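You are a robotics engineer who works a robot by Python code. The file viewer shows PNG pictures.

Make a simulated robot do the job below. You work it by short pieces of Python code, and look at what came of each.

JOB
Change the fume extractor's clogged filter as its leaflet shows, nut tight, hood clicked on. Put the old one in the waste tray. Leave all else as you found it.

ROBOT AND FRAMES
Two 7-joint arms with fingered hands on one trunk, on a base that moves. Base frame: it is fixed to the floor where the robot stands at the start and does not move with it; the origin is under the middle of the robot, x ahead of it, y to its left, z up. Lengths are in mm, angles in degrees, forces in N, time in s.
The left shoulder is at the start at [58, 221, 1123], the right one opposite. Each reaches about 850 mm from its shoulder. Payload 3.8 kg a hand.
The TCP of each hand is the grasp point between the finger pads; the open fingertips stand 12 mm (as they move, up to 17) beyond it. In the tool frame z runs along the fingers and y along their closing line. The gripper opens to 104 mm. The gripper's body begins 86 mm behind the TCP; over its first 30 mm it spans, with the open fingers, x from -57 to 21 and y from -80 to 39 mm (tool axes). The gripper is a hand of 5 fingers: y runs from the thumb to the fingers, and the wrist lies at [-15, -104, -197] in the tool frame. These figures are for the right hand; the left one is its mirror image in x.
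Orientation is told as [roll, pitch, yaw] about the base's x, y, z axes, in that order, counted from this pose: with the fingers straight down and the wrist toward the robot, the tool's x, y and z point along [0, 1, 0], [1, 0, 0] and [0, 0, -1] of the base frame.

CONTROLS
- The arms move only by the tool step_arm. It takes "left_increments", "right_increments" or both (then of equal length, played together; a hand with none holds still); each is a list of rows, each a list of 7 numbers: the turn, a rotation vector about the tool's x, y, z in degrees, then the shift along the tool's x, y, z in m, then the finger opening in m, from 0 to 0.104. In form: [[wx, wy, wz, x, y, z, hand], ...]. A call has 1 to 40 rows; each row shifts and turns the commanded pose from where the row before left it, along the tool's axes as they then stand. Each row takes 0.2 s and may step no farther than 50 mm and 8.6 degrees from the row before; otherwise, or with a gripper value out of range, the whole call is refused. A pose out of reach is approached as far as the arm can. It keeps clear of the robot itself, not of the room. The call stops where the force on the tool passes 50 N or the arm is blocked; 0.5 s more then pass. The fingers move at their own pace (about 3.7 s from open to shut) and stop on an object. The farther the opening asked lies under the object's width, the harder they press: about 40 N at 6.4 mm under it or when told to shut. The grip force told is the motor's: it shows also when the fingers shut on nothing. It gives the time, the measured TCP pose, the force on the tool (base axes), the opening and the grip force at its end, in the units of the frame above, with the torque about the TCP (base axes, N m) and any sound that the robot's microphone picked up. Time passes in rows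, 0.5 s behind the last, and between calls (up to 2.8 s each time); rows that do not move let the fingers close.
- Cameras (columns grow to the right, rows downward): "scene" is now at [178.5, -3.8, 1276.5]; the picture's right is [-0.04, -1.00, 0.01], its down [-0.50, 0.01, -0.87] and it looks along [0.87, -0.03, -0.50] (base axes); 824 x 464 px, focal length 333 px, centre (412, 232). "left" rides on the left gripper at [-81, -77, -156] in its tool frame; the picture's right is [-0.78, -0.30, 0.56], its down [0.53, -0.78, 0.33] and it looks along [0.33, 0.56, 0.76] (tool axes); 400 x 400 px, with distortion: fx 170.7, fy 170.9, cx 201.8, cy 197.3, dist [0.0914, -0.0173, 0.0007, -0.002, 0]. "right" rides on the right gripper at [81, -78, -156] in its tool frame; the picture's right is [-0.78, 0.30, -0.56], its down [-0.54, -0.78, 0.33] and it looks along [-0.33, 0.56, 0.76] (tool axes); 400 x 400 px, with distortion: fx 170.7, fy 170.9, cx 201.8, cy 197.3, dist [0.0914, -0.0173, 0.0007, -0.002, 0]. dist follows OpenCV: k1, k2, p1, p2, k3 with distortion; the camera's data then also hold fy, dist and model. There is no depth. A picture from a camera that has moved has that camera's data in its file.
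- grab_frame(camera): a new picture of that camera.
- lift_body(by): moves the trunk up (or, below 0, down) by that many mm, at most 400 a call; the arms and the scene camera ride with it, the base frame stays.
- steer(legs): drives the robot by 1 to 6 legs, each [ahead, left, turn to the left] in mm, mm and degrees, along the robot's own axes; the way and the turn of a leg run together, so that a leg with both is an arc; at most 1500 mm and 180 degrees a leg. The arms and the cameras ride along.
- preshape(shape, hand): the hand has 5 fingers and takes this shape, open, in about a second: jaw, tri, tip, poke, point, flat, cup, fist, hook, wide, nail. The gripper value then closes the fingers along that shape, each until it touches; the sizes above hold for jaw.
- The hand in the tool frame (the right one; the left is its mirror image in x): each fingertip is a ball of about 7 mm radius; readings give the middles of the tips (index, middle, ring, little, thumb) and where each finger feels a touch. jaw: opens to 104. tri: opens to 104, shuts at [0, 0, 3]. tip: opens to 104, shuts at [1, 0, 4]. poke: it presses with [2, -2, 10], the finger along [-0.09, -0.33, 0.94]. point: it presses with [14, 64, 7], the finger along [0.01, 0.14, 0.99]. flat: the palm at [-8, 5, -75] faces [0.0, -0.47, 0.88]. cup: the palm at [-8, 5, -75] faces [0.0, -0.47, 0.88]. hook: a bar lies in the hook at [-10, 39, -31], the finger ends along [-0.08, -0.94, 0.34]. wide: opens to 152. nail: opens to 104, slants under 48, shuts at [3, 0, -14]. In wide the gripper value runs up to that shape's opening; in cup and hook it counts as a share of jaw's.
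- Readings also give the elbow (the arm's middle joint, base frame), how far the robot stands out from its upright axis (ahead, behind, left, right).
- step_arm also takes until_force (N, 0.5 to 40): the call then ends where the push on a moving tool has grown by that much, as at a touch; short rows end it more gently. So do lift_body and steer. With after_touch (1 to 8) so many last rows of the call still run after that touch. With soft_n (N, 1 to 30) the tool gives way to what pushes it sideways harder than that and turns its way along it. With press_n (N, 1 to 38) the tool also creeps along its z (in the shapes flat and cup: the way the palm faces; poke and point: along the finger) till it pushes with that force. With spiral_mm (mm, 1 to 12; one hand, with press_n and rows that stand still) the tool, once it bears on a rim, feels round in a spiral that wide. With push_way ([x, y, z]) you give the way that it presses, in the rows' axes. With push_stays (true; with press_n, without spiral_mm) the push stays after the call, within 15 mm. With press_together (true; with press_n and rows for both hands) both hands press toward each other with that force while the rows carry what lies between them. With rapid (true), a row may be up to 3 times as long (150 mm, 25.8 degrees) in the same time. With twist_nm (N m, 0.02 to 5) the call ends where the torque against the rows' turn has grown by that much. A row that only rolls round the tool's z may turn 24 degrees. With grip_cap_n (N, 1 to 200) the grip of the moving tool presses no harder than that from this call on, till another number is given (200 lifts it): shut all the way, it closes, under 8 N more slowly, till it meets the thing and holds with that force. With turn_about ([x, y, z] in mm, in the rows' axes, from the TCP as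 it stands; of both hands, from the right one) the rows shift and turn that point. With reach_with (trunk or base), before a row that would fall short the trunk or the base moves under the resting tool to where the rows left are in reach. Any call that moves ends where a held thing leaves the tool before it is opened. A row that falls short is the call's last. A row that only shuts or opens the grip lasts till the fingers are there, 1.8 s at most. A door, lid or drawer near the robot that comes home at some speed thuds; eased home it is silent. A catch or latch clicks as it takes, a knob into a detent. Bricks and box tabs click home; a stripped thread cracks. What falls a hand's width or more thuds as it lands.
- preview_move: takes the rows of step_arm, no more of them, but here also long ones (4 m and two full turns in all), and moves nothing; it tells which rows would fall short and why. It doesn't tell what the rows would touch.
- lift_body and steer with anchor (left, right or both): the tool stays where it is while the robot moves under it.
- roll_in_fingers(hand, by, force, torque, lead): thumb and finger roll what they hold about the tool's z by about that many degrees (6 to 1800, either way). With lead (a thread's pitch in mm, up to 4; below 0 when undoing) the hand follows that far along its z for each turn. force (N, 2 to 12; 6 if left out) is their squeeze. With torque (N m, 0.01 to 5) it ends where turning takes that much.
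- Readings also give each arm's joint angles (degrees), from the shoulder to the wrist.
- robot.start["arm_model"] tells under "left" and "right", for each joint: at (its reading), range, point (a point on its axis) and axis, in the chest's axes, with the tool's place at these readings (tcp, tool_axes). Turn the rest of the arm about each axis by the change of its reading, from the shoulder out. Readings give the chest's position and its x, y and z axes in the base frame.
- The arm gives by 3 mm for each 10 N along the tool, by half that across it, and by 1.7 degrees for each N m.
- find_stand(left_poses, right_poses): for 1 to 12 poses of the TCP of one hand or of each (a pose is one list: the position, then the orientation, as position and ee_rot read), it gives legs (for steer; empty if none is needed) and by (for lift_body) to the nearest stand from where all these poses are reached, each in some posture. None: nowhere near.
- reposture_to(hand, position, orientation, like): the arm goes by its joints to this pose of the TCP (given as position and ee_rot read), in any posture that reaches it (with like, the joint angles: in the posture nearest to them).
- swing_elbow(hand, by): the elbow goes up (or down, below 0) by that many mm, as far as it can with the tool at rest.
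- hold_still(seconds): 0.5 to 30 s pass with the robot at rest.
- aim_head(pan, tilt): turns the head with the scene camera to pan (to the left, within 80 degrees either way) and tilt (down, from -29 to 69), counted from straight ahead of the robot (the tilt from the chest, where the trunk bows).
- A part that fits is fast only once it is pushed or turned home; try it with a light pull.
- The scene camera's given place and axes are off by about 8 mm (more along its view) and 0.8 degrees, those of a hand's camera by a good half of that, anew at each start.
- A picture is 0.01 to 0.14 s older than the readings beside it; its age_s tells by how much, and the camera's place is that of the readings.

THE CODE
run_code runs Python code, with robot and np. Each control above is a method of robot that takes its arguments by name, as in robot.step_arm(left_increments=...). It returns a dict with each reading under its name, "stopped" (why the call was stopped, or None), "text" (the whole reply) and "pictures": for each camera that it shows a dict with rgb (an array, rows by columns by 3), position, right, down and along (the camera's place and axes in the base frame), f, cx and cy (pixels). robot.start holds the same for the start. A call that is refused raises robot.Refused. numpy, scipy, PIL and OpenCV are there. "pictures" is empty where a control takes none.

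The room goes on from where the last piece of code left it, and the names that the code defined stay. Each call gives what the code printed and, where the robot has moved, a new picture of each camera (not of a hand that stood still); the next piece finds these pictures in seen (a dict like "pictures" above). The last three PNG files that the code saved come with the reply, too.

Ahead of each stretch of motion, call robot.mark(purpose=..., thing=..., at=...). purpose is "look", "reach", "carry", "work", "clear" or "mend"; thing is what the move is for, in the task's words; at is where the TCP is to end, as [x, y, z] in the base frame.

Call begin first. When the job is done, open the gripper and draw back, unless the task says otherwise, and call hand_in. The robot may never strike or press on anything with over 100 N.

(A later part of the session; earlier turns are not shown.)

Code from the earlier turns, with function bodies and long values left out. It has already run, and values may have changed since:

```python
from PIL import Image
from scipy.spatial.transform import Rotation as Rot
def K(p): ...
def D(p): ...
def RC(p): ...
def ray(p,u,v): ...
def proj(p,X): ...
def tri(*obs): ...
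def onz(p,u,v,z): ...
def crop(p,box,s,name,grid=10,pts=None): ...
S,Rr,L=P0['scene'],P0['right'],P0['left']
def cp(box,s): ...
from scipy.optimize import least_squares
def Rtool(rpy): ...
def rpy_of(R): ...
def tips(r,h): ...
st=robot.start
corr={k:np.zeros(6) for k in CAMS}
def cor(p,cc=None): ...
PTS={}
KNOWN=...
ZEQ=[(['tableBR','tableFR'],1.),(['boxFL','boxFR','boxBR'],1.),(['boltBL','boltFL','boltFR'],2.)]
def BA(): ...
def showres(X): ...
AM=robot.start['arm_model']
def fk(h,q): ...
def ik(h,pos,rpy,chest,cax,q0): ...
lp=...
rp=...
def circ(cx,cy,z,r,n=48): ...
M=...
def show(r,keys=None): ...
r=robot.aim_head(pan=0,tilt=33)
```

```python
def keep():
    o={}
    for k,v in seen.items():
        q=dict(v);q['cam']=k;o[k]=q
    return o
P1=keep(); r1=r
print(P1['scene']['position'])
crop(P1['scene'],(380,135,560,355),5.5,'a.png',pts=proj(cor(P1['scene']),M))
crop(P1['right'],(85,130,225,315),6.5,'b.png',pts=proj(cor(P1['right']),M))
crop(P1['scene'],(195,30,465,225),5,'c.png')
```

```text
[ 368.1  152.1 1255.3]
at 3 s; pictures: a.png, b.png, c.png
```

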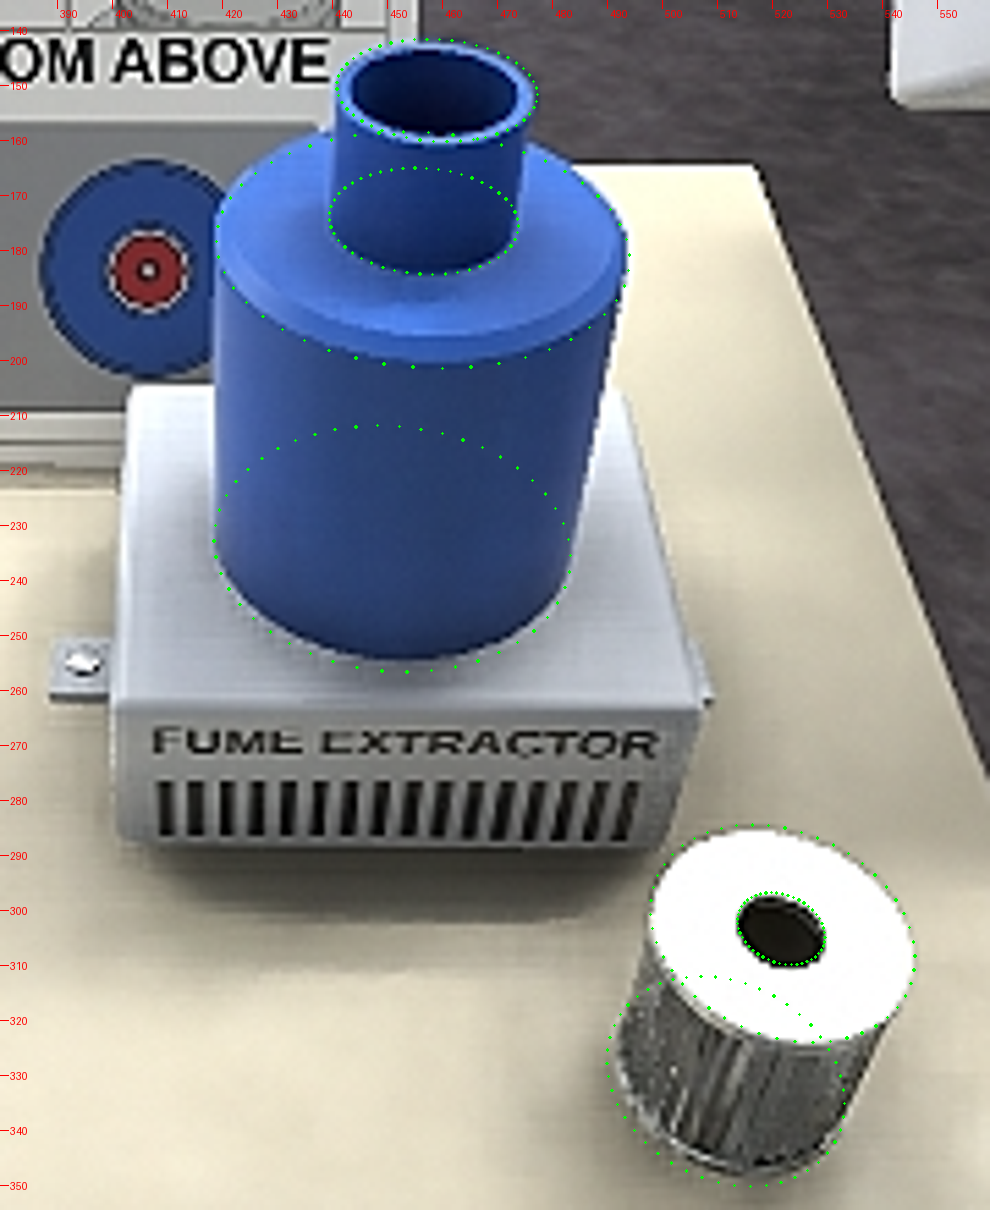

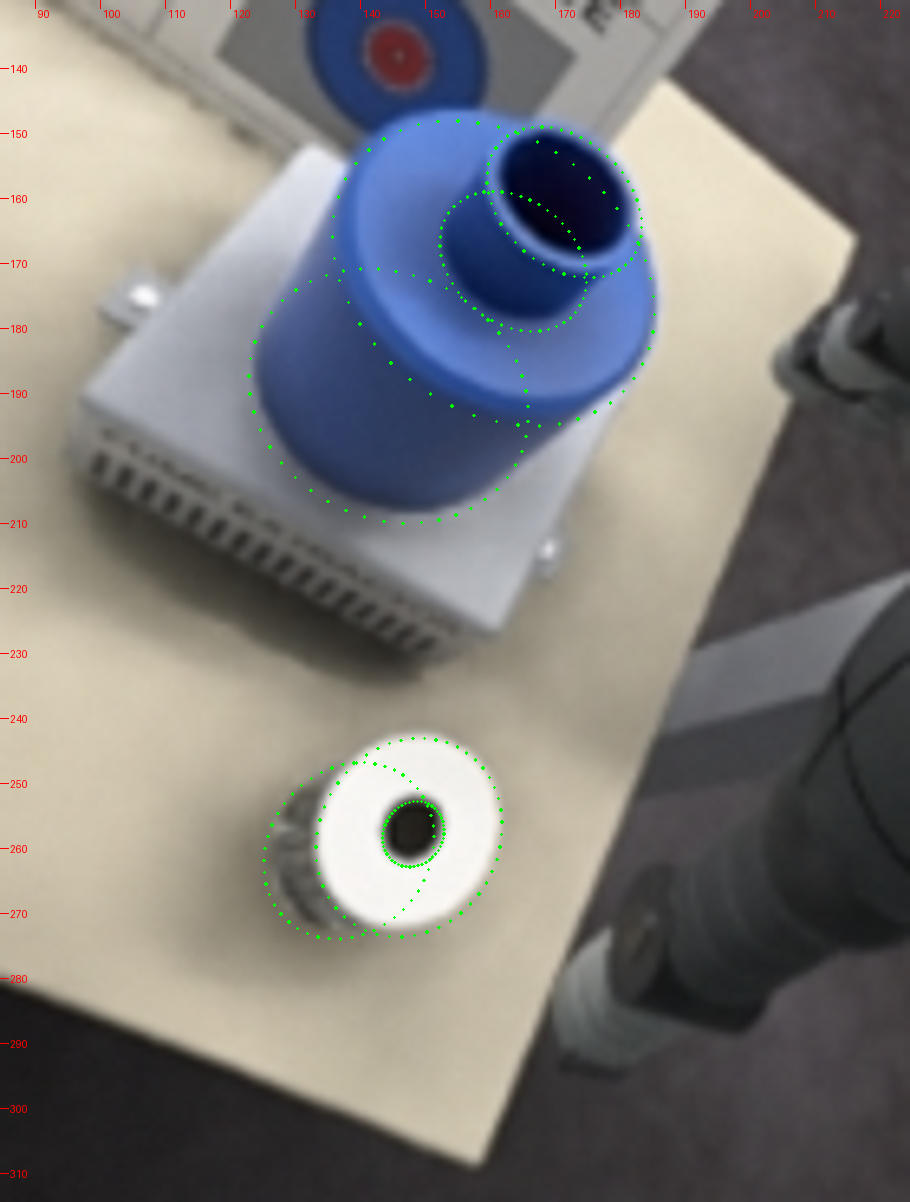

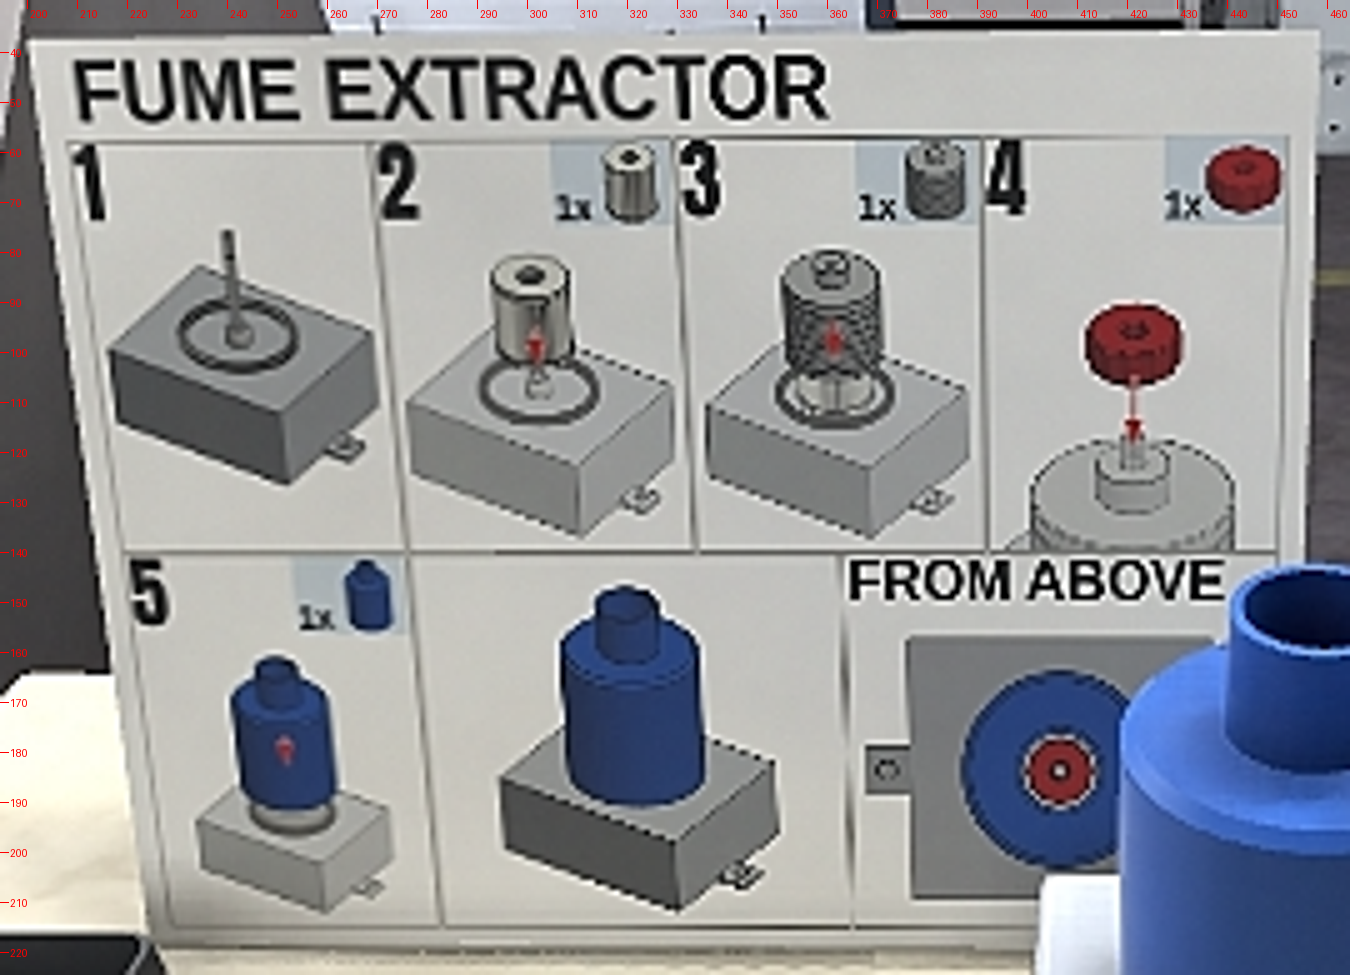

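```python
S1,R1,L1=P1['scene'],P1['right'],P1['left']
a1=cp((380,135),5.5);b1=cp((85,130),6.5);c1=cp((195,30),5)
def add(n,*obs):
    PTS.setdefault(n,[])
    for o in obs: PTS[n].append((o[0],o[1][0],o[1][1],o[2] if len(o)>2 else .7))
add('necktop',(S1,a1(434,91),.5),(R1,b1(565,193),.5))
add('filterhole',(S1,a1(781,932),.5),(R1,b1(413,828),.5))
add('boxFL',(S1,a1(111,704)),(R1,b1(80,398)))
add('boxFR',(S1,a1(706,710)),(R1,b1(497,633)))
add('boxBR',(S1,a1(620,386)))
add('boxBL',(S1,a1(129,385)),(R1,b1(310,142)),(L,(230+57/7-.5,30+630/7-.5)))
add('tableBR',(S1,a1(755,165)),(R1,b1(858,238)))
add('tableFR',(R1,b1(481,1167)))
add('screwL',(S1,a1(82,661)),(R1,b1(145,296)),(L,(230+137/7-.5,30+827/7-.5)))
add('screwR',(R1,b1(548,550)))
add('leafnut',(S1,c1(1134,344)));add('leafnut2',(S1,c1(1243,179)));add('leafTL',(S1,c1(25,39),1))
add('leafctr',(S1,a1(148,270),.5),(R1,b1(399,56),.5),(L,(90+565/4-.5,432/4-.5)))
add('headBL',(S1,a1(895,106),1.2))
ZEQ[1]=(['boxFL','boxFR','boxBR','boxBL'],1.)
X=BA(); showres(X)
crop(L1,(130,0,400,360),3.4,'c.png',pts=proj(cor(L1),[X[n] for n in('leafctr','leafnut','leafTL','screwL','boxBL')]))
crop(S1,(0,200,260,400),5,'a.png')
```

```text
scene [-10.08  -4.9    4.01  -0.96  -0.36   0.31] [1.53 1.19 1.2  0.19 0.2  0.15]
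right [ 2.    3.75 -1.8   0.21  0.21 -0.26] [1.17 1.35 1.57 0.2  0.21 0.15]
left [ 1.85  2.97  6.49 -0.06  0.37 -0.3 ] [1.35 1.37 1.81 0.2  0.19 0.2 ]
necktop [ 741.6  108.1 1043.5] [2.4 0.9 1.8]
filterhole [610.5  31.4 907.8] [1.4 1.1 1.9]
boxFL [681.7 182.8 904.3] [1.9 1.1 2.2]
boxFR [679.2  34.1 904. ] [1.9 1.3 2.1]
boxBR [807.1  33.1 904.1] [3.1 1.5 2.2]
tableBR [1020.6  -67.3  847.1] [4.5 2.3 2.6]
tableFR [539.5 -58.4 847.5] [1.7 1.4 2.4]
screwR [739.3  20.9 854. ] [3.4 1.6 3.7]
headTL [ 785.7  -84.2 1121.9] [32.6  5.3  9.8]
headBL [959.4 -89.2 912.9] [8.7 3.6 4.9]
plateBL [ 997.6 -140.3   10.2] [6.3 4.7 4.9]
boltBL [ 973.2 -162.5   15.4] [6.5 4.7 6.4]
boltFL [ 763.5 -159.5   15.3] [5.1 4.2 5.7]
boltFR [ 760.4 -370.7   15.4] [5.4 4.8 6.3]
bluebtn [ 799.  -114.2 1124.7] [34.8  7.3 10.1]
leafTL [ 988.2  513.3 1112.3] [28.4 16.3  7.1]
leafnut [ 933.6  150.6 1032.1] [7.7 1.4 3.4]
leafnut2 [ 958.   114.9 1076. ] [7.6 1.5 2.8]
plateFL [ 737.3 -137.9   10.3] [5.2 4.6 5.7]
boxBL [808.6 181.5 904.2] [2.6 1.2 2.3]
screwL [748.9 196.4 845.7] [4.4 1.3 5.6]
leafctr [867.9 176.8 905. ] [5.4 1.2 4.5]
rms 0.46420840642812367
necktop [('s', [-0.1, -0.3]), ('r', [0.3, 0.1]), ('l', [-0.3, 0.2]), ('s', [-0.1, -0.1]), ('r', [0.1, 0.5])]
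filterhole [('s', [0.2, 0.2]), ('r', [-0.1, 0.0]), ('l', [0.0, 0.0]), ('s', [-0.2, -0.2]), ('r', [0.1, 0.3])]
boxFL [('s', [0.2, 1.0]), ('r', [-0.5, -0.3]), ('l', [0.3, 0.7]), ('s', [0.4, -0.4]), ('r', [0.2, -0.5])]
boxFR [('s', [-0.8, 0.2]), ('r', [0.2, 0.2]), ('l', [0.4, -0.3]), ('s', [-0.6, -0.2]), ('r', [0.4, 0.4])]
boxBR [('s', [0.0, 0.1]), ('r', [0.3, -0.9]), ('s', [0.1, 0.3])]
tableBR [('s', [-0.2, -0.2]), ('r', [-0.1, -0.2]), ('l', [0.1, -0.2]), ('s', [0.1, -0.0]), ('r', [-0.4, 0.2])]
tableFR [('s', [-0.0, 0.1]), ('r', [0.2, 0.3]), ('r', [-0.2, -0.3])]
screwR [('s', [-0.0, -0.2]), ('r', [0.6, 0.1]), ('r', [-0.8, 0.0])]
headTL [('s', [0.6, 0.1]), ('r', [-0.5, -0.5])]
headBL [('s', [0.5, 0.5]), ('r', [-0.4, -0.5]), ('l', [0.5, 0.2]), ('s', [-0.3, -1.2])]
plateBL [('s', [0.1, -0.0]), ('r', [-0.2, -0.1])]
boltBL [('s', [-0.1, 0.0]), ('r', [0.2, 0.0])]
boltFL [('s', [-0.3, 0.1]), ('r', [0.2, 0.3]), ('l', [0.1, -0.8])]
boltFR [('s', [-0.0, 0.2]), ('r', [0.1, -0.1]), ('l', [-0.1, -0.3])]
bluebtn [('s', [0.5, 0.0]), ('r', [-0.5, -0.4])]
leafTL [('s', [-0.2, 0.1]), ('l', [-0.1, 0.2]), ('s', [0.3, -0.1])]
leafnut [('s', [0.0, -0.1]), ('l', [0.2, 0.2]), ('s', [-0.0, -0.1])]
leafnut2 [('s', [-0.0, -0.0]), ('l', [0.0, 0.1]), ('s', [0.1, -0.1])]
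plateFL [('r', [0.1, 0.2]), ('l', [-0.1, 0.0])]
boxBL [('s', [0.2, 0.2]), ('r', [-0.0, -0.2]), ('l', [-0.3, -0.1])]
screwL [('s', [-0.1, 0.2]), ('r', [0.1, 0.2]), ('l', [-0.3, -0.4])]
leafctr [('s', [0.1, 0.0]), ('r', [-0.1, -0.1]), ('l', [-0.0, 0.0])]
[('s', [-0.6, 0.4]), ('s', [0.5, -0.5]), ('s', [0.9, -0.9]), ('s', [0.1, 1.1]), ('s', [0.2, 1.1]), ('s', [-0.3, 1.6]), ('s', [0.9, -0.4]), ('s', [-0.5, 0.6]), ('r', [-0.4, 0.1]), ('r', [-0.2, -0.4]), ('l', [-0.8, 0.3]), ('l', [0.1, 0.2]), ('l', [0.9, -1.7])]
at 3 s; pictures: c.png, a.png
```

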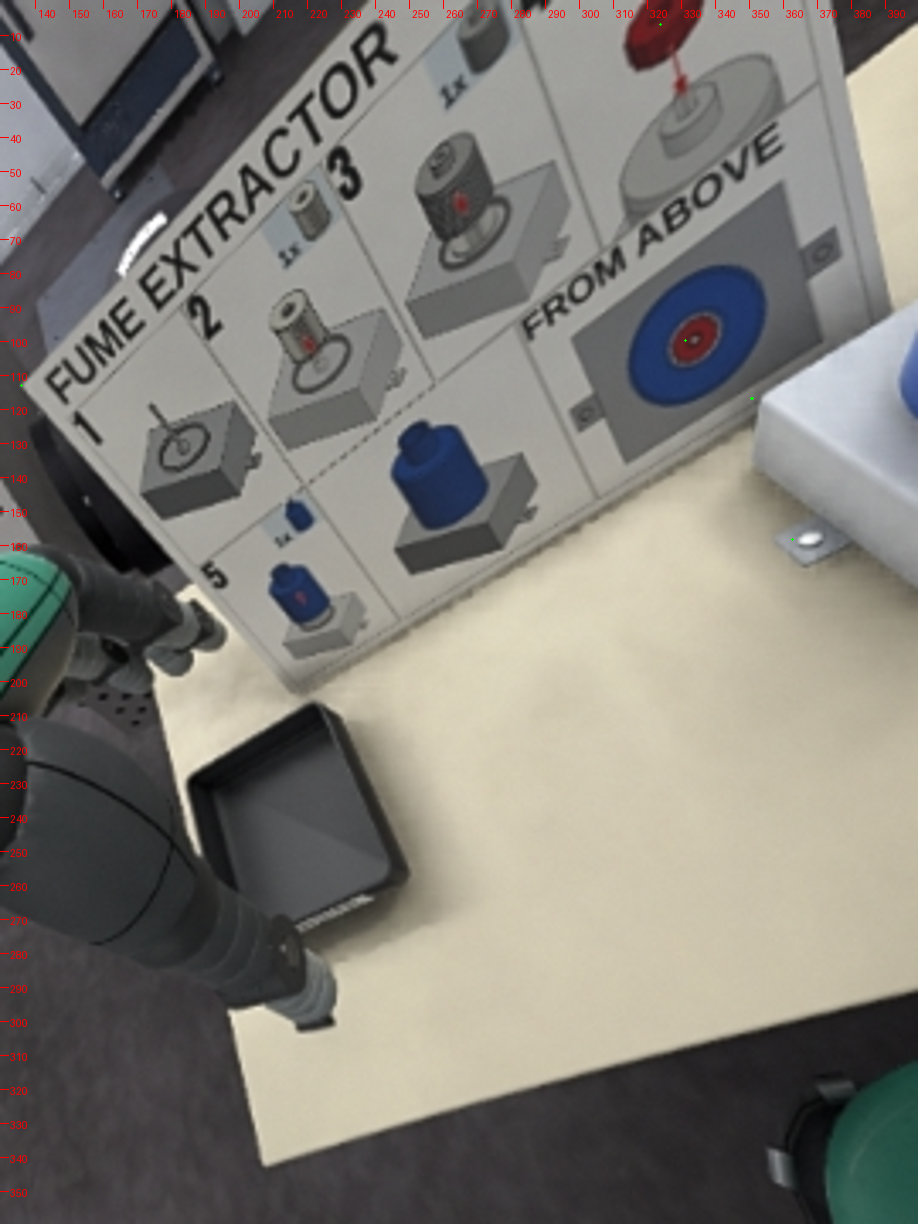

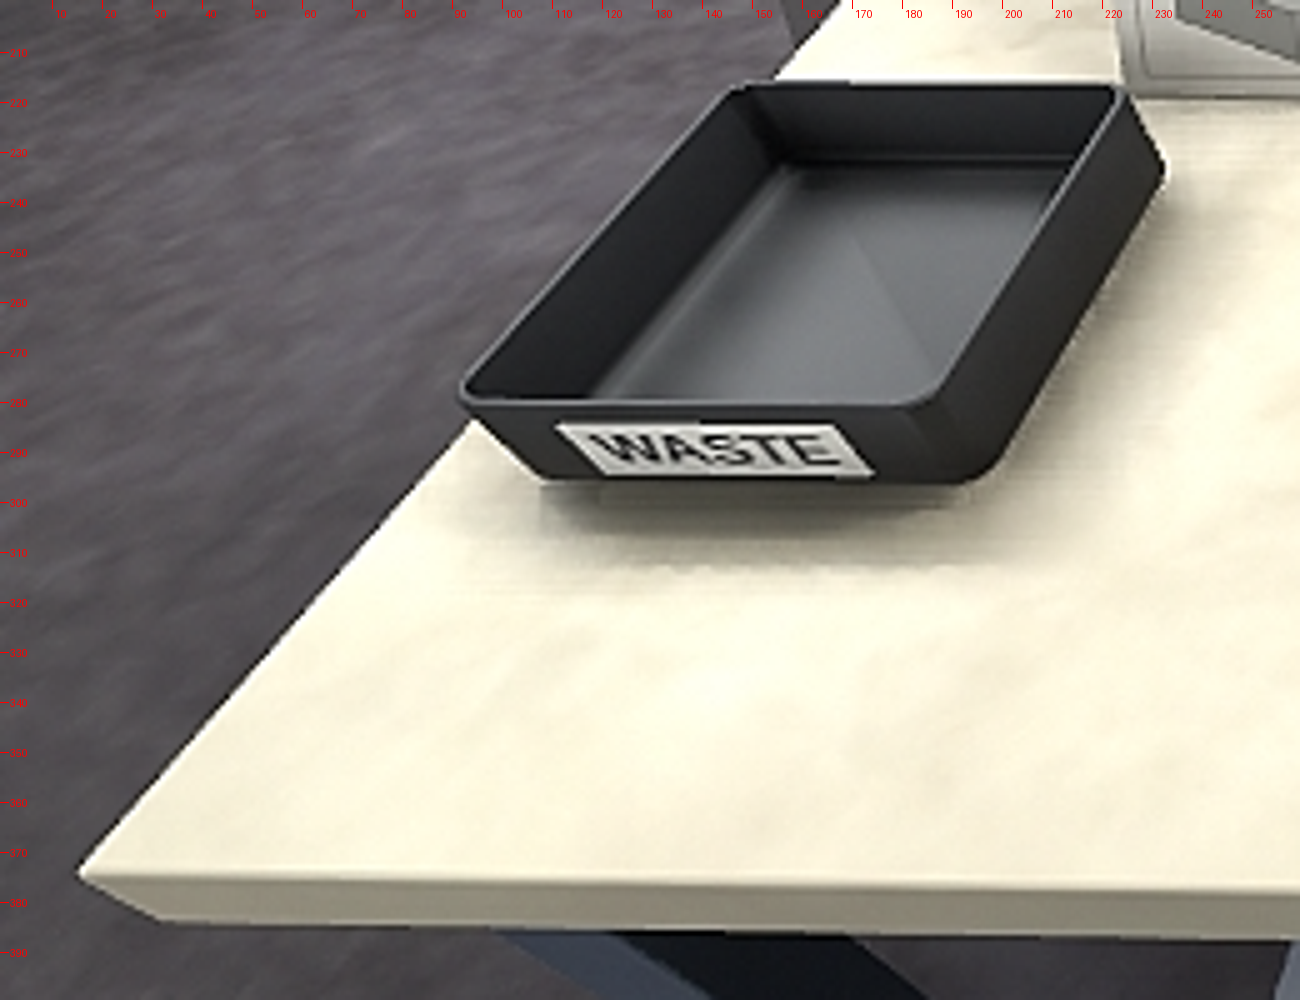

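```python
e1=cp((130,0),3.4);f1=cp((0,200),5)
add('leafctr',(L1,e1(694,340),.5));add('screwL',(L1,e1(810,539),.6));add('boxBL',(L1,e1(760,401),1));add('leafTL',(L1,e1(20,379),1))
add('tableFL',(L1,e1(264,1167)),(S1,f1(76,872)))
add('leafBL',(L1,e1(297,694),1),(S1,c1(150,948),1.5))
add('labelTR',(L1,e1(366,894),1),(S1,f1(834,425),1))
add('arrow3',(L1,e1(461,204),.8),(S1,c1(834,342),.8));add('arrow5',(L1,e1(302,597),.8),(S1,c1(285,748),.8))
ZEQ[0]=(['tableBR','tableFR','tableFL'],.7); ZEQ.append((['screwL','screwR'],.7))
X=BA()
ZT=X['tableFR'][2]
S1c=cor(S1);L1c=cor(L1)
print('tray',tri((S1c,*f1(1126,83)),(L1c,*e1(318,699))),tri((S1c,*f1(737,82)),(L1c,*e1(186,779))),tri((S1c,*f1(932,404)),(L1c,*e1(400,878))))
state={'r':r}
def pose(h): r=state['r']; return np.array(r[h+'_position'],float),Rtool(r[h+'_ee_rot'])
def path(h,wps,rpy=None,g=None,v=35,rad=25,vend=6,acc=9,wmax=7.5,rot_span=(0,1),start=None):
    """rows through waypoints with rounded corners; v: mm per row"""
    p0,Ra=start or pose(h); W=[p0]+[np.array(w,float) for w in wps]
    pts=[W[0]]
    for i in range(1,len(W)-1):
        a_,b_=W[i]-W[i-1],W[i+1]-W[i]; la,lb=np.linalg.norm(a_),np.linalg.norm(b_)
        rr=rad[i-1] if isinstance(rad,(list,tuple)) else rad
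        A=W[i]-a_/la*min(rr,la/2);B=W[i]+b_/lb*min(rr,lb/2)
        for t in np.linspace(0,1,15): pts.append((1-t)**2*A+2*t*(1-t)*W[i]+t*t*B)
    pts.append(W[-1]); pts=np.array(pts); s=np.r_[0,np.cumsum(np.linalg.norm(np.diff(pts,axis=0),axis=1))]; Lg=max(s[-1],1e-6)
    Rb=Rtool(rpy) if rpy is not None else Ra
    rv=Rot.from_matrix(Ra.T@Rb).as_rotvec(); ang=np.degrees(np.linalg.norm(rv))
    if ang>0.5: v=min(v,max(wmax/1.5*Lg*(rot_span[1]-rot_span[0])/ang,1e-3))
    ss=[0]
    while ss[-1]<Lg-1e-6:
        x=ss[-1]; ss.append(x+min(v,np.sqrt(vend**2+2*acc*x),np.sqrt(vend**2+acc*max(Lg-x,0))))
    ss=np.array(ss)*Lg/ss[-1]
    rows=[];pp,Rp=p0,Ra
    for x in ss[1:]:
        p=np.array([np.interp(x,s,pts[:,k]) for k in range(3)])
        u=np.clip((x/Lg-rot_span[0])/(rot_span[1]-rot_span[0]),0,1);u=u*u*(3-2*u)
        R=Ra@Rot.from_rotvec(rv*u).as_matrix()
        rows.append([*np.degrees(Rot.from_matrix(Rp.T@R).as_rotvec()),*(Rp.T@(p-pp)/1000),g/1000]);pp,Rp=p,R
    return [[float(x) for x in row] for row in rows]
def brief(r,hs=('left','right')):
    print('t',r.get('t'),'stopped:',r['stopped'])
    skip=('stands out','chest axes','head pan','trunk travel','robot x','t:','chest position')
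    for ln in r['text'].split('\n'):
        if ln.startswith(skip): continue
        if (ln.startswith('left') and 'left' not in hs) or (ln.startswith('right') and 'right' not in hs): continue
        print('  ',ln)
def upd(r,hs):
    state['r']={**state['r'],**r}; brief(r,hs); return r
def step(h,rows,**kw):
    return upd(robot.step_arm(**{h+'_increments':rows},**kw),(h,))
def still(g,n=1): return [[0,0,0,0,0,0,g/1000]]*n
rows=path('right',[[742,108,1100],[742,108,1070]],[0,0,30],g=75); print(len(rows))
print(robot.preview_move(right_increments=rows)['text'])
```

```text
scene [-9.92 -4.98  4.04 -0.95 -0.39  0.37] [1.47 1.13 1.19 0.18 0.19 0.13]
right [ 1.91  4.31 -2.13  0.26  0.16 -0.28] [1.14 1.36 1.58 0.2  0.2  0.15]
left [ 2.11  3.01  7.44 -0.    0.35 -0.32] [1.29 1.21 1.38 0.16 0.18 0.18]
necktop [ 740.7  108.4 1044. ] [2.3 0.9 1.8]
filterhole [610.1  31.8 908.3] [1.4 1.  1.9]
boxFL [680.6 182.9 905.7] [1.8 1.1 2.1]
boxFR [678.1  34.7 905.3] [1.9 1.3 2.1]
boxBR [805.4  33.6 905.5] [3.  1.5 2.1]
tableBR [1019.5  -66.7  847.8] [4.3 2.2 2.2]
tableFR [539.1 -57.9 848. ] [1.7 1.3 2.1]
screwR [738.5  21.4 854.8] [2.5 1.6 2.3]
headTL [ 783.4  -83.7 1122.6] [31.9  5.1  9.6]
headBL [958.5 -88.7 913.4] [8.6 3.5 4.8]
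plateBL [ 997.7 -138.8   10.4] [6.1 4.4 5. ]
boltBL [ 973.  -160.9   15.8] [6.3 4.4 6.4]
boltFL [ 763.5 -158.1   15.7] [4.9 3.9 5.8]
boltFR [ 760.4 -369.3   15.9] [5.2 4.5 6.4]
bluebtn [ 797.5 -113.7 1125.1] [34.3  7.2 10. ]
leafTL [ 986.7  511.7 1113.7] [9.5 5.2 3.3]
leafnut [ 932.8  150.6 1032.5] [7.5 1.3 3.3]
leafnut2 [ 957.5  114.9 1076.2] [7.4 1.4 2.7]
plateFL [ 738.  -137.4   10.5] [5.  4.5 5.7]
boxBL [806.1 181.4 905.9] [2.1 1.1 2.1]
screwL [741.5 195.5 854.8] [1.6 1.1 2.2]
leafctr [862.  176.8 909.5] [2.  1.1 2.1]
tableFL [550.  659.4 847.9] [1.4 2.8 2.2]
leafBL [831.6 509.8 855.2] [7.  5.  8.3]
labelTR [660.3 510.5 883.6] [2.7 3.3 4.4]
arrow3 [ 935.   251.4 1032.8] [4.  1.3 2.5]
arrow5 [867.9 452.8 916.8] [5.  2.9 4.4]
rms 0.4887385529441834
tray (array([798.4, 482.8, 890.1]), [0.0, 0.0]) (array([801.2, 617.6, 888.8]), [0.2, 0.2]) (array([660.4, 480.8, 891.5]), [1.2, 1.2])
9
every row is in reach
right fingertips at the last pose, as now bent (base frame): [[788.0, 143.0, 1067.0], [798.0, 129.0, 1066.0], [806.0, 114.0, 1070.0], [812.0, 100.0, 1089.0], [690.0, 80.0, 1068.0]]
at 3 s; pictures: scene
```

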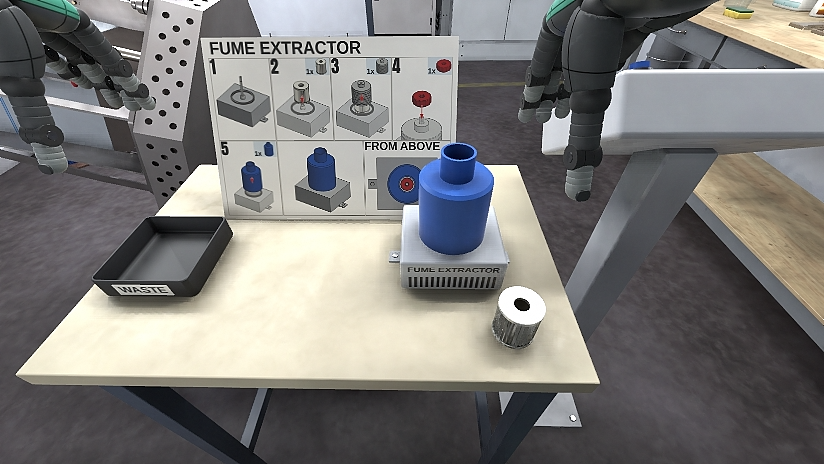

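```python
robot.mark(purpose="reach",thing="hood",at=[742,108,1026])
upd(robot.preshape(shape='tri',hand='right'),('right',))
r=step('right',path('right',[[742,108,1105],[742,108,1066]],[0,0,30],g=72))
```

```text
t 4.2 stopped: None
   right_position: [618.9, 52.5, 1124.0]
   right_ee_rot: [-0.1, 0.0, 0.2]
   right_wrist_force: [-0.5, -0.2, -0.6]
   right_wrist_torque: [0.02, -0.03, 0.01]
   right_grip_width: 102.1
   right_grasp_force: 0.1
   right_shape: tri
   right_fingertips: [[7.7, 57.8, 2.4], [-9.3, 58.9, 3.7], [-24.8, -6.8, -51.2], [-36.1, -9.1, -55.4], [-0.3, -59.3, 2.0]]
   right_joint angles: [100.1, 40.1, -51.8, 124.9, -106.7, 114.9, -108.3]
   right_elbow: [495.7, -238.9, 1144.6]
t 6.4 stopped: None
   right_position: [740.2, 108.6, 1065.0]
   right_ee_rot: [0.0, 0.3, 30.0]
   right_wrist_force: [0.1, 0.6, -0.3]
   right_wrist_torque: [-0.02, 0.01, 0.01]
   right_grip_width: 73.6
   right_grasp_force: 0.1
   right_shape: tri
   right_fingertips: [[8.9, 42.6, 4.5], [-9.0, 43.8, 4.0], [-25.5, -7.2, -55.2], [-35.9, -7.8, -60.8], [-0.2, -42.6, 3.1]]
   right_joint angles: [99.3, 36.3, -66.7, 101.2, -106.2, 82.2, -146.7]
   right_elbow: [511.3, -219.1, 1136.2]
   right joints allow a turn about the tool's z of: [140.0, -20.0]
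at 6 s; pictures: scene, right
```

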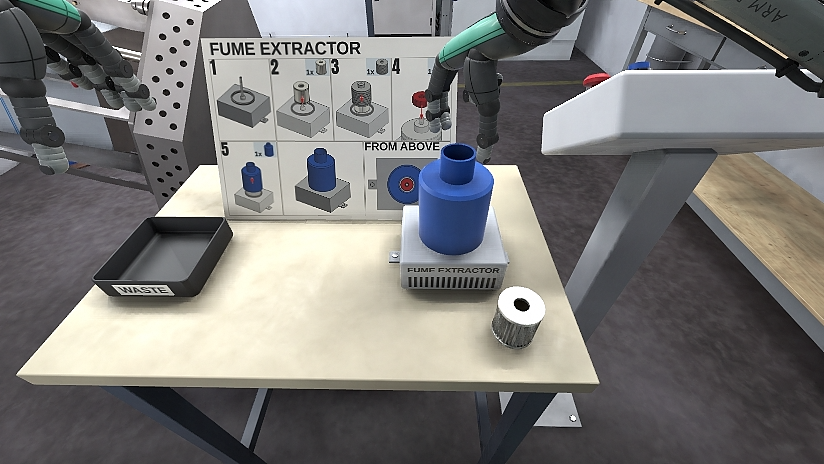

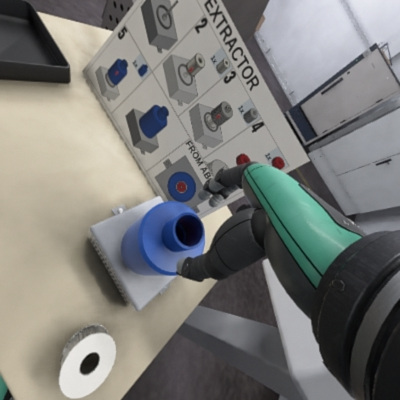

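```python
P2=keep(); r2=r
M=np.vstack([circ(741,108.3,1044,21.5),circ(741,108.3,1044,18),circ(741,108.3,1010,21.5),circ(741,108.3,1005,48),circ(741,108.3,906,48),tips(r,'right'),[X[n] for n in X if n.startswith(('box','screw','leafc'))]])
crop(P2['scene'],(380,90,530,290),5.5,'a.png',pts=proj(cor(P2['scene']),M))
crop(P2['right'],(80,160,240,320),7,'b.png',pts=proj(cor(P2['right']),M))
crop(P2['right'],(40,310,140,400),7,'c.png',pts=proj(cor(P2['right']),np.vstack([circ(*X['filterhole'],28.3),circ(*X['filterhole'],9.5)])))
```

```text
at 6 s; pictures: a.png, b.png, c.png
```

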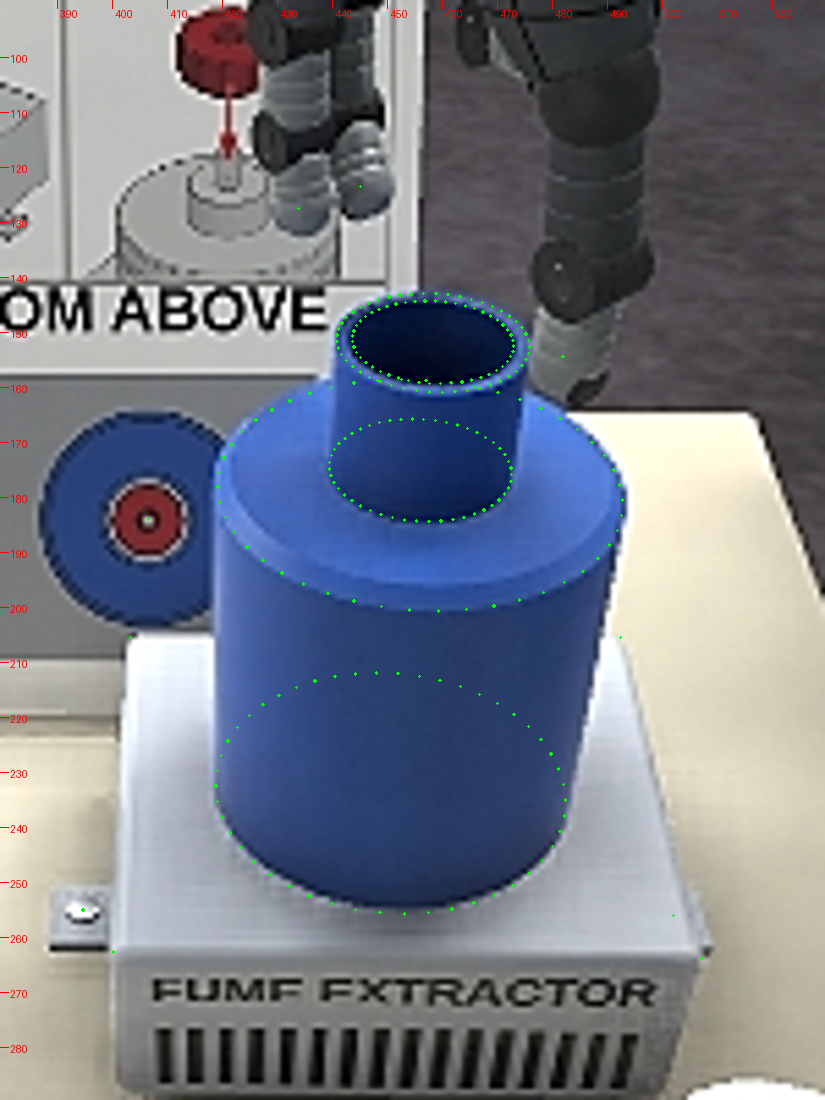

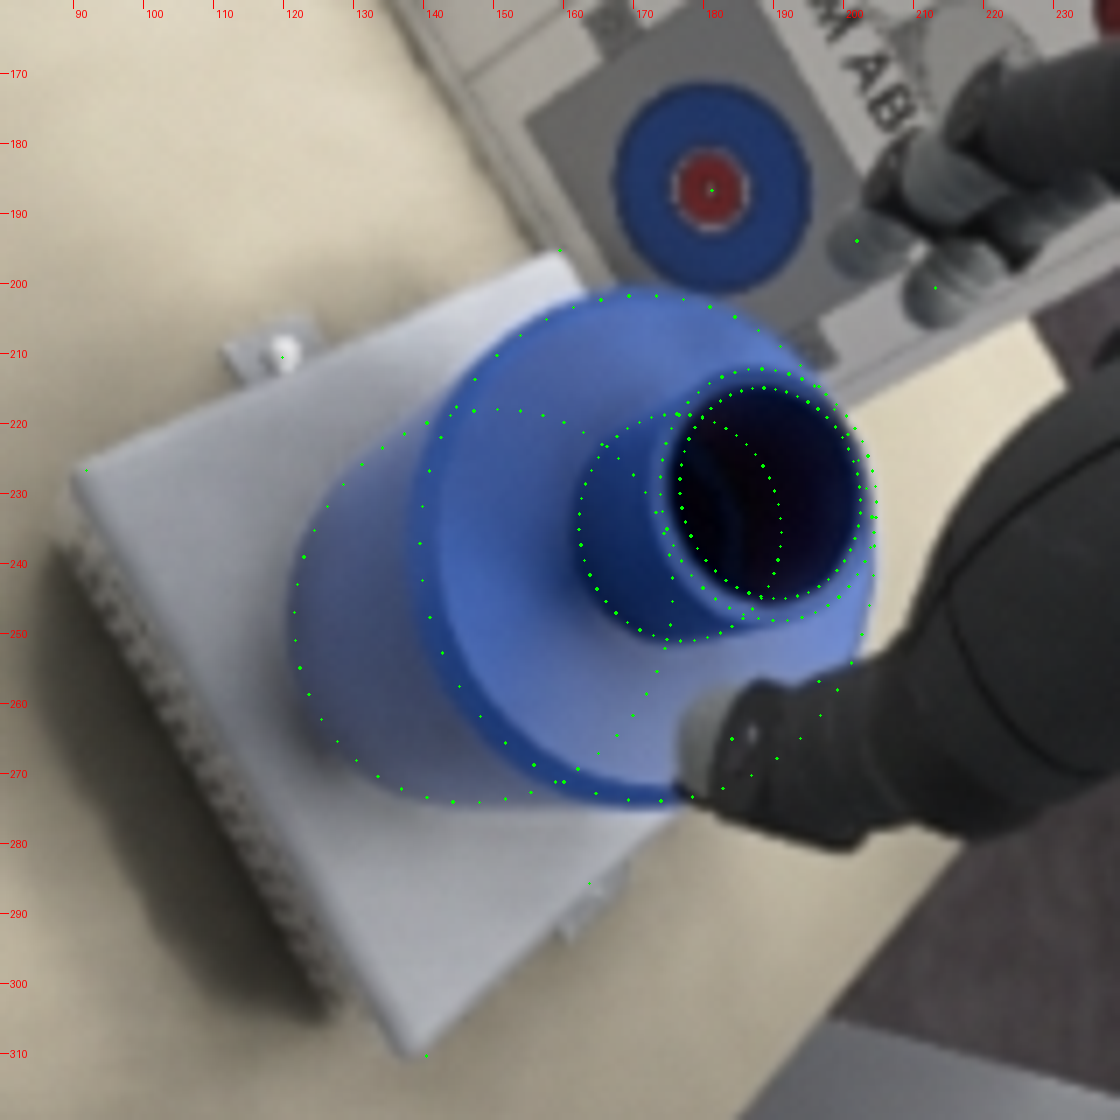

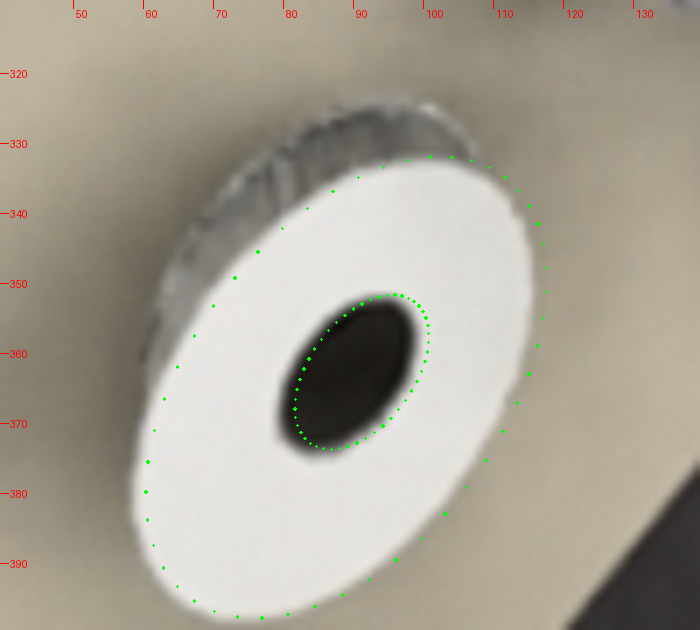

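```python
R2=P2['right'];S2=P2['scene'];b2=cp((80,160),7);c2=cp((40,310),7)
add('necktop',(R2,b2(765,494),.5));add('leafctr',(R2,b2(711,189),.5));add('screwL',(R2,b2(284,354),.7));add('filterhole',(R2,c2(349,374),.7))
add('boxFL',(R2,b2(78,470),1));add('boxFR',(R2,b2(419,1058),1))
t2=tips(r2,'right');a2=cp((380,90),5.5)
KNOWN+=[(R2,t2[0],*b2(860,246),1.2),(R2,t2[1],*b2(936,295),1.2),(S2,t2[0],*a2(300,208),1.2),(S2,t2[1],*a2(363,191),1.2)]
import io,contextlib
with contextlib.redirect_stdout(io.StringIO()): X=BA()
print({k:v.round(2) for k,v in corr.items()},X['necktop'],X['filterhole'],X['tableFR'],X['boxFL'])
AX=X['necktop'][:2].copy()
r=step('right',path('right',[[AX[0]-.5,AX[1]-.3,1027]],[0,0,30],g=58,v=12))
r=step('right',still(34),grip_cap_n=35)
```

```text
{'scene': array([-9.39, -4.95,  4.07, -0.94, -0.5 ,  0.38]), 'right': array([ 2.3 ,  4.52, -2.21,  0.35,  0.07, -0.4 ]), 'left': array([ 2.46,  2.83,  6.96, -0.05,  0.27, -0.31])} [ 738.721262   108.7692577 1045.0686126] [609.15011672  32.56440187 909.60518253] [539.07570645 -57.55605556 848.41820843] [679.41380232 183.14034003 906.85956935]
t 7.8 stopped: None
   right_position: [738.7, 109.8, 1026.3]
   right_ee_rot: [0.2, -0.3, 29.9]
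   right_wrist_force: [-0.7, 0.1, 0.4]
   right_wrist_torque: [-0.03, 0.01, -0.03]
   right_grip_width: 56.4
   right_grasp_force: 0.1
   right_shape: tri
   right_fingertips: [[9.0, 35.5, 4.6], [-9.3, 36.5, 3.6], [-25.5, -7.2, -55.2], [-37.2, -8.6, -61.9], [-0.5, -36.7, 3.3]]
   right_joint angles: [95.3, 38.6, -68.6, 104.9, -109.7, 78.2, -145.1]
   right_elbow: [504.2, -230.5, 1120.1]
   right joints allow a turn about the tool's z of: [150.0, -20.0]
t 9.3 stopped: None
   right_position: [738.6, 109.6, 1026.6]
   right_ee_rot: [0.3, -0.3, 29.9]
   right_wrist_force: [-1.0, -0.5, 0.5]
   right_mean force: [-0.49, -0.39, 0.05]
   right_wrist_torque: [0.0, 0.02, -0.01]
   right_grip_width: 32.5
   right_grasp_force: 11.0
   right_shape: tri
   right_fingertips: [[8.8, 26.1, 3.8], [-9.0, 25.1, 4.7], [-25.1, -6.5, -61.8], [-36.0, -6.8, -67.2], [-0.3, -25.1, 3.0]]
   right_touch: [[7.9, 22.0, 3.7], [-7.8, 21.1, 4.4], -, -, [0.2, -20.6, 3.0]]
   right_joint angles: [95.3, 38.6, -68.6, 104.9, -109.7, 78.2, -145.0]
   right_elbow: [503.2, -229.3, 1117.5]
   right joints allow a turn about the tool's z of: [150.0, -20.0]
at 9 s; pictures: scene, right
```

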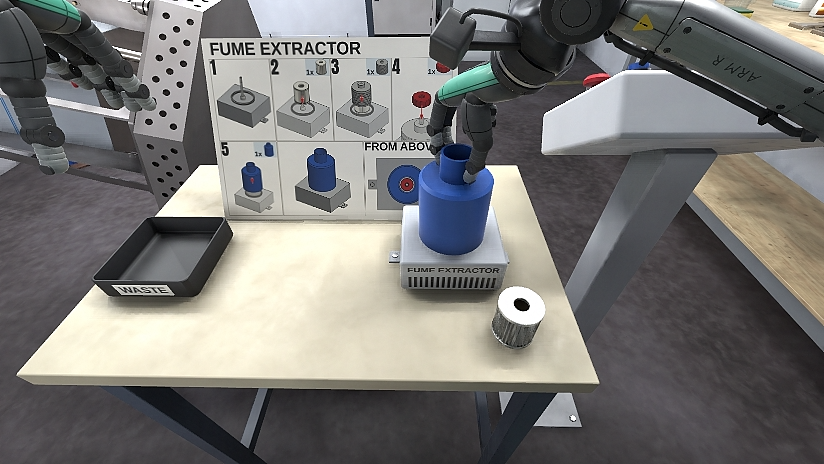

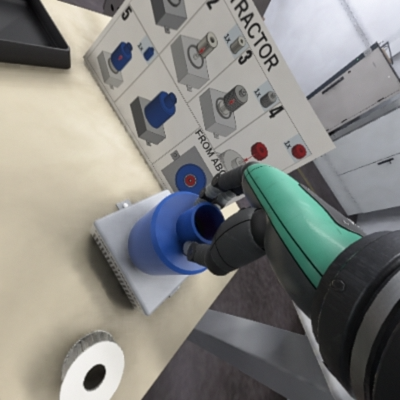

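```python
r=step('right',still(0),grip_cap_n=35)
HOOD_ON=pose('right'); PH0=robot.grab_frame(camera='right')['pictures']['right'];PH0['cam']='right'
robot.mark(purpose="work",thing="hood",at=[739,109.5,1047])
r=step('right',[[0,0,0,0,0,-0.003,0]]*7,until_force=32)
```

```text
t 10.0 stopped: None
   right_position: [738.8, 109.6, 1026.5]
   right_ee_rot: [0.3, -0.3, 29.8]
   right_wrist_force: [-0.8, -0.3, 0.4]
   right_mean force: [-0.26, -0.61, 0.45]
   right_wrist_torque: [0.0, 0.0, -0.04]
   right_grip_width: 31.8
   right_grasp_force: 35.0
   right_shape: tri
   right_fingertips: [[10.8, 25.5, 4.4], [-9.0, 25.1, 4.7], [-24.7, -5.4, -64.2], [-36.3, -5.4, -69.6], [1.1, -24.9, 2.9]]
   right_touch: [[9.1, 21.2, 3.6], [-7.8, 20.8, 3.5], -, -, [-0.3, -21.2, 3.0]]
   right_joint angles: [95.3, 38.5, -68.6, 104.9, -109.7, 78.2, -144.9]
   right_elbow: [503.2, -229.3, 1117.5]
   right joints allow a turn about the tool's z of: [150.0, -20.0]
t 11.7 stopped: None
   right_position: [740.2, 108.9, 1048.4]
   right_ee_rot: [0.3, -0.3, 29.9]
   right_wrist_force: [0.1, 0.2, -0.7]
   right_wrist_torque: [0.0, 0.01, 0.01]
   right_grip_width: 29.2
   right_grasp_force: 34.6
   right_shape: tri
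   right_fingertips: [[10.8, 25.5, 4.4], [-9.6, 25.5, 3.5], [-24.8, -4.0, -64.7], [-36.3, -5.4, -69.6], [0.7, -25.7, 2.6]]
   right_touch: [[8.4, 20.8, 3.5], [-8.7, 21.7, 4.7], -, -, [1.0, -20.9, 3.1]]
   right_joint angles: [97.4, 37.6, -67.4, 103.3, -107.8, 80.2, -145.8]
   right_elbow: [508.1, -223.3, 1124.8]
   right joints allow a turn about the tool's z of: [140.0, -20.0]
   heard: pop
at 12 s; pictures: scene, right
```

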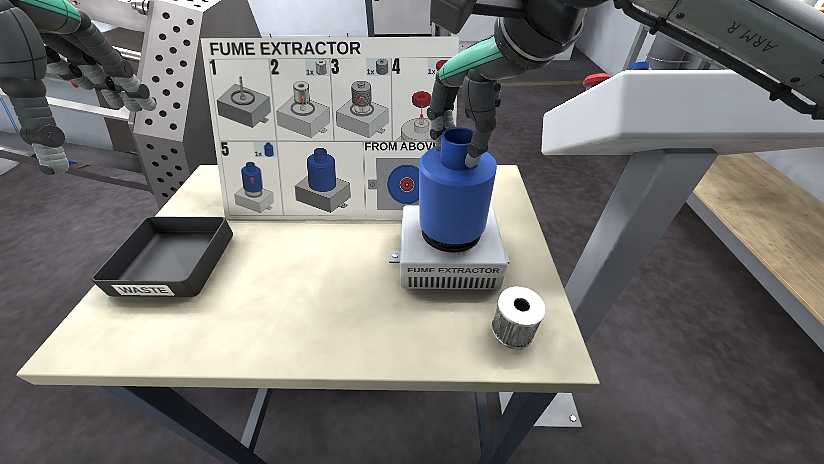

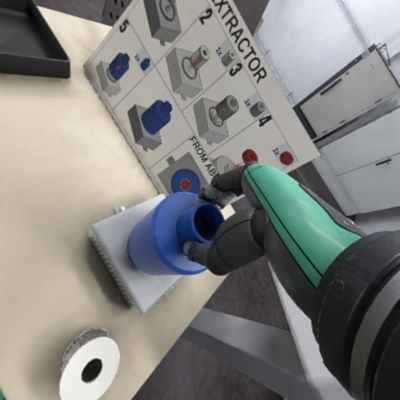

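```python
robot.mark(purpose="carry",thing="hood",at=[745,272,968])
rows=path('right',[[739.5,109,1165],[745,272,1165],[745,272,977]],[0.3,-0.3,42],g=0,v=32,rad=[22,50],rot_span=(.25,.6))
print(len(rows)); print(robot.preview_move(right_increments=rows)['text'])
r=step('right',rows)
if not r['stopped']:
    r=step('right',[[0,0,0,0,0,0.002,0]]*9,until_force=2.5)
```

```text
18
every row is in reach
right fingertips at the last pose, as now bent (base frame): [[756.0, 296.0, 973.0], [769.0, 282.0, 973.0], [757.0, 251.0, 1042.0], [764.0, 240.0, 1047.0], [725.0, 255.0, 974.0]]
t 15.8 stopped: None
   right_position: [742.3, 272.5, 976.5]
   right_ee_rot: [0.0, 0.0, 42.2]
   right_wrist_force: [-0.9, -0.3, -1.4]
   right_wrist_torque: [0.02, 0.02, -0.02]
   right_grip_width: 29.2
   right_grasp_force: 34.8
   right_shape: tri
   right_fingertips: [[8.7, 24.9, 4.4], [-9.6, 25.5, 3.5], [-24.8, -4.0, -64.7], [-36.3, -5.4, -69.6], [0.7, -25.7, 2.6]]
   right_touch: [[8.4, 21.3, 3.8], [-8.5, 21.0, 4.4], -, -, [-0.3, -21.3, 4.0]]
   right_joint angles: [96.0, 13.0, -77.6, 85.6, -113.0, 69.1, -148.5]
   right_elbow: [548.5, -107.0, 1112.2]
   right joints allow a turn about the tool's z of: [100.0, -10.0]
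t 17.6 stopped: stopped in row 7 (right hand): the force on the tool changed by as much as was asked; the commanded pose now lies on the row's line, as far along as the tool got
   right_position: [744.5, 273.0, 968.0]
   right_ee_rot: [0.0, 0.0, 42.2]
   right_wrist_force: [-0.4, -0.5, -0.4]
   right_wrist_torque: [0.0, -0.01, 0.04]
   right_grip_width: 29.3
   right_grasp_force: 34.2
   right_shape: tri
   right_fingertips: [[8.7, 24.9, 4.4], [-9.6, 25.5, 3.5], [-24.8, -4.0, -64.7], [-36.3, -5.4, -69.6], [0.7, -25.7, 2.6]]
   right_touch: [[8.2, 20.9, 4.2], [-7.6, 20.8, 4.5], -, -, [0.1, -21.3, 2.7]]
   right_joint angles: [95.3, 13.2, -78.2, 85.6, -113.7, 68.2, -148.4]
   right_elbow: [547.4, -105.0, 1110.6]
   right joints allow a turn about the tool's z of: [100.0, -10.0]
   stopped in row 7 (right hand): the force on the tool changed by as much as was asked; the commanded pose now lies on the row's line, as far along as the tool got
at 18 s; pictures: scene, right
```

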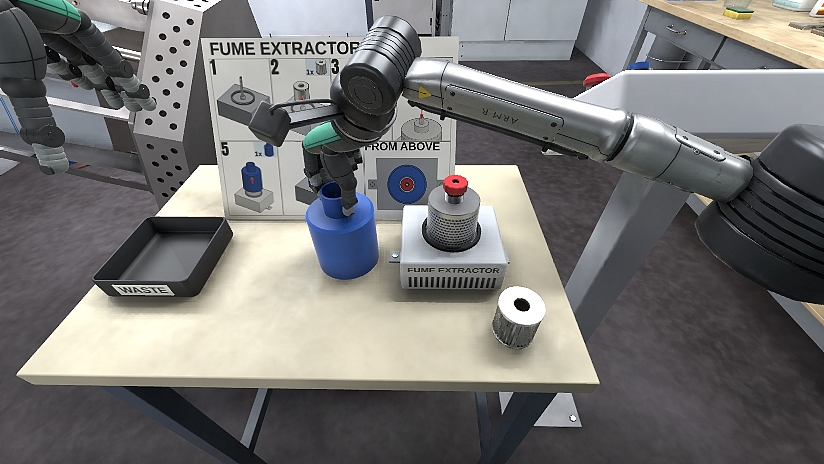

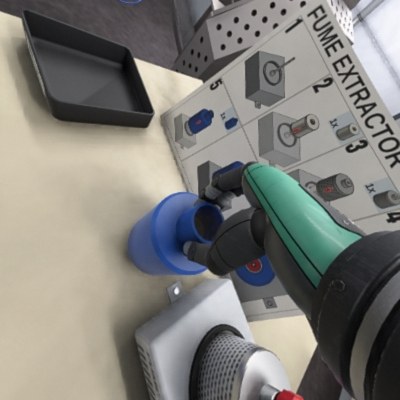

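```python
P3=keep(); HOOD_T=pose('right'); S3=P3['scene']
AX=np.array([739.,109.2])
def zon(p,u,v,ax):
    o,d=ray(p,u,v); t=((ax-o[:2])@d[:2])/(d[:2]@d[:2]); return (o+t*d).round(1)
crop(S3,(410,165,500,260),12,'a.png',grid=5)
crop(P3['right'],(150,300,330,400),6,'b.png')
im=np.hstack([PH0['rgb'][180:290,115:235],P3['right']['rgb'][180:290,115:235]]);Image.fromarray(im).resize((1200,550),Image.BICUBIC).save('c.png')
```

```text
at 18 s; pictures: a.png, b.png, c.png
```

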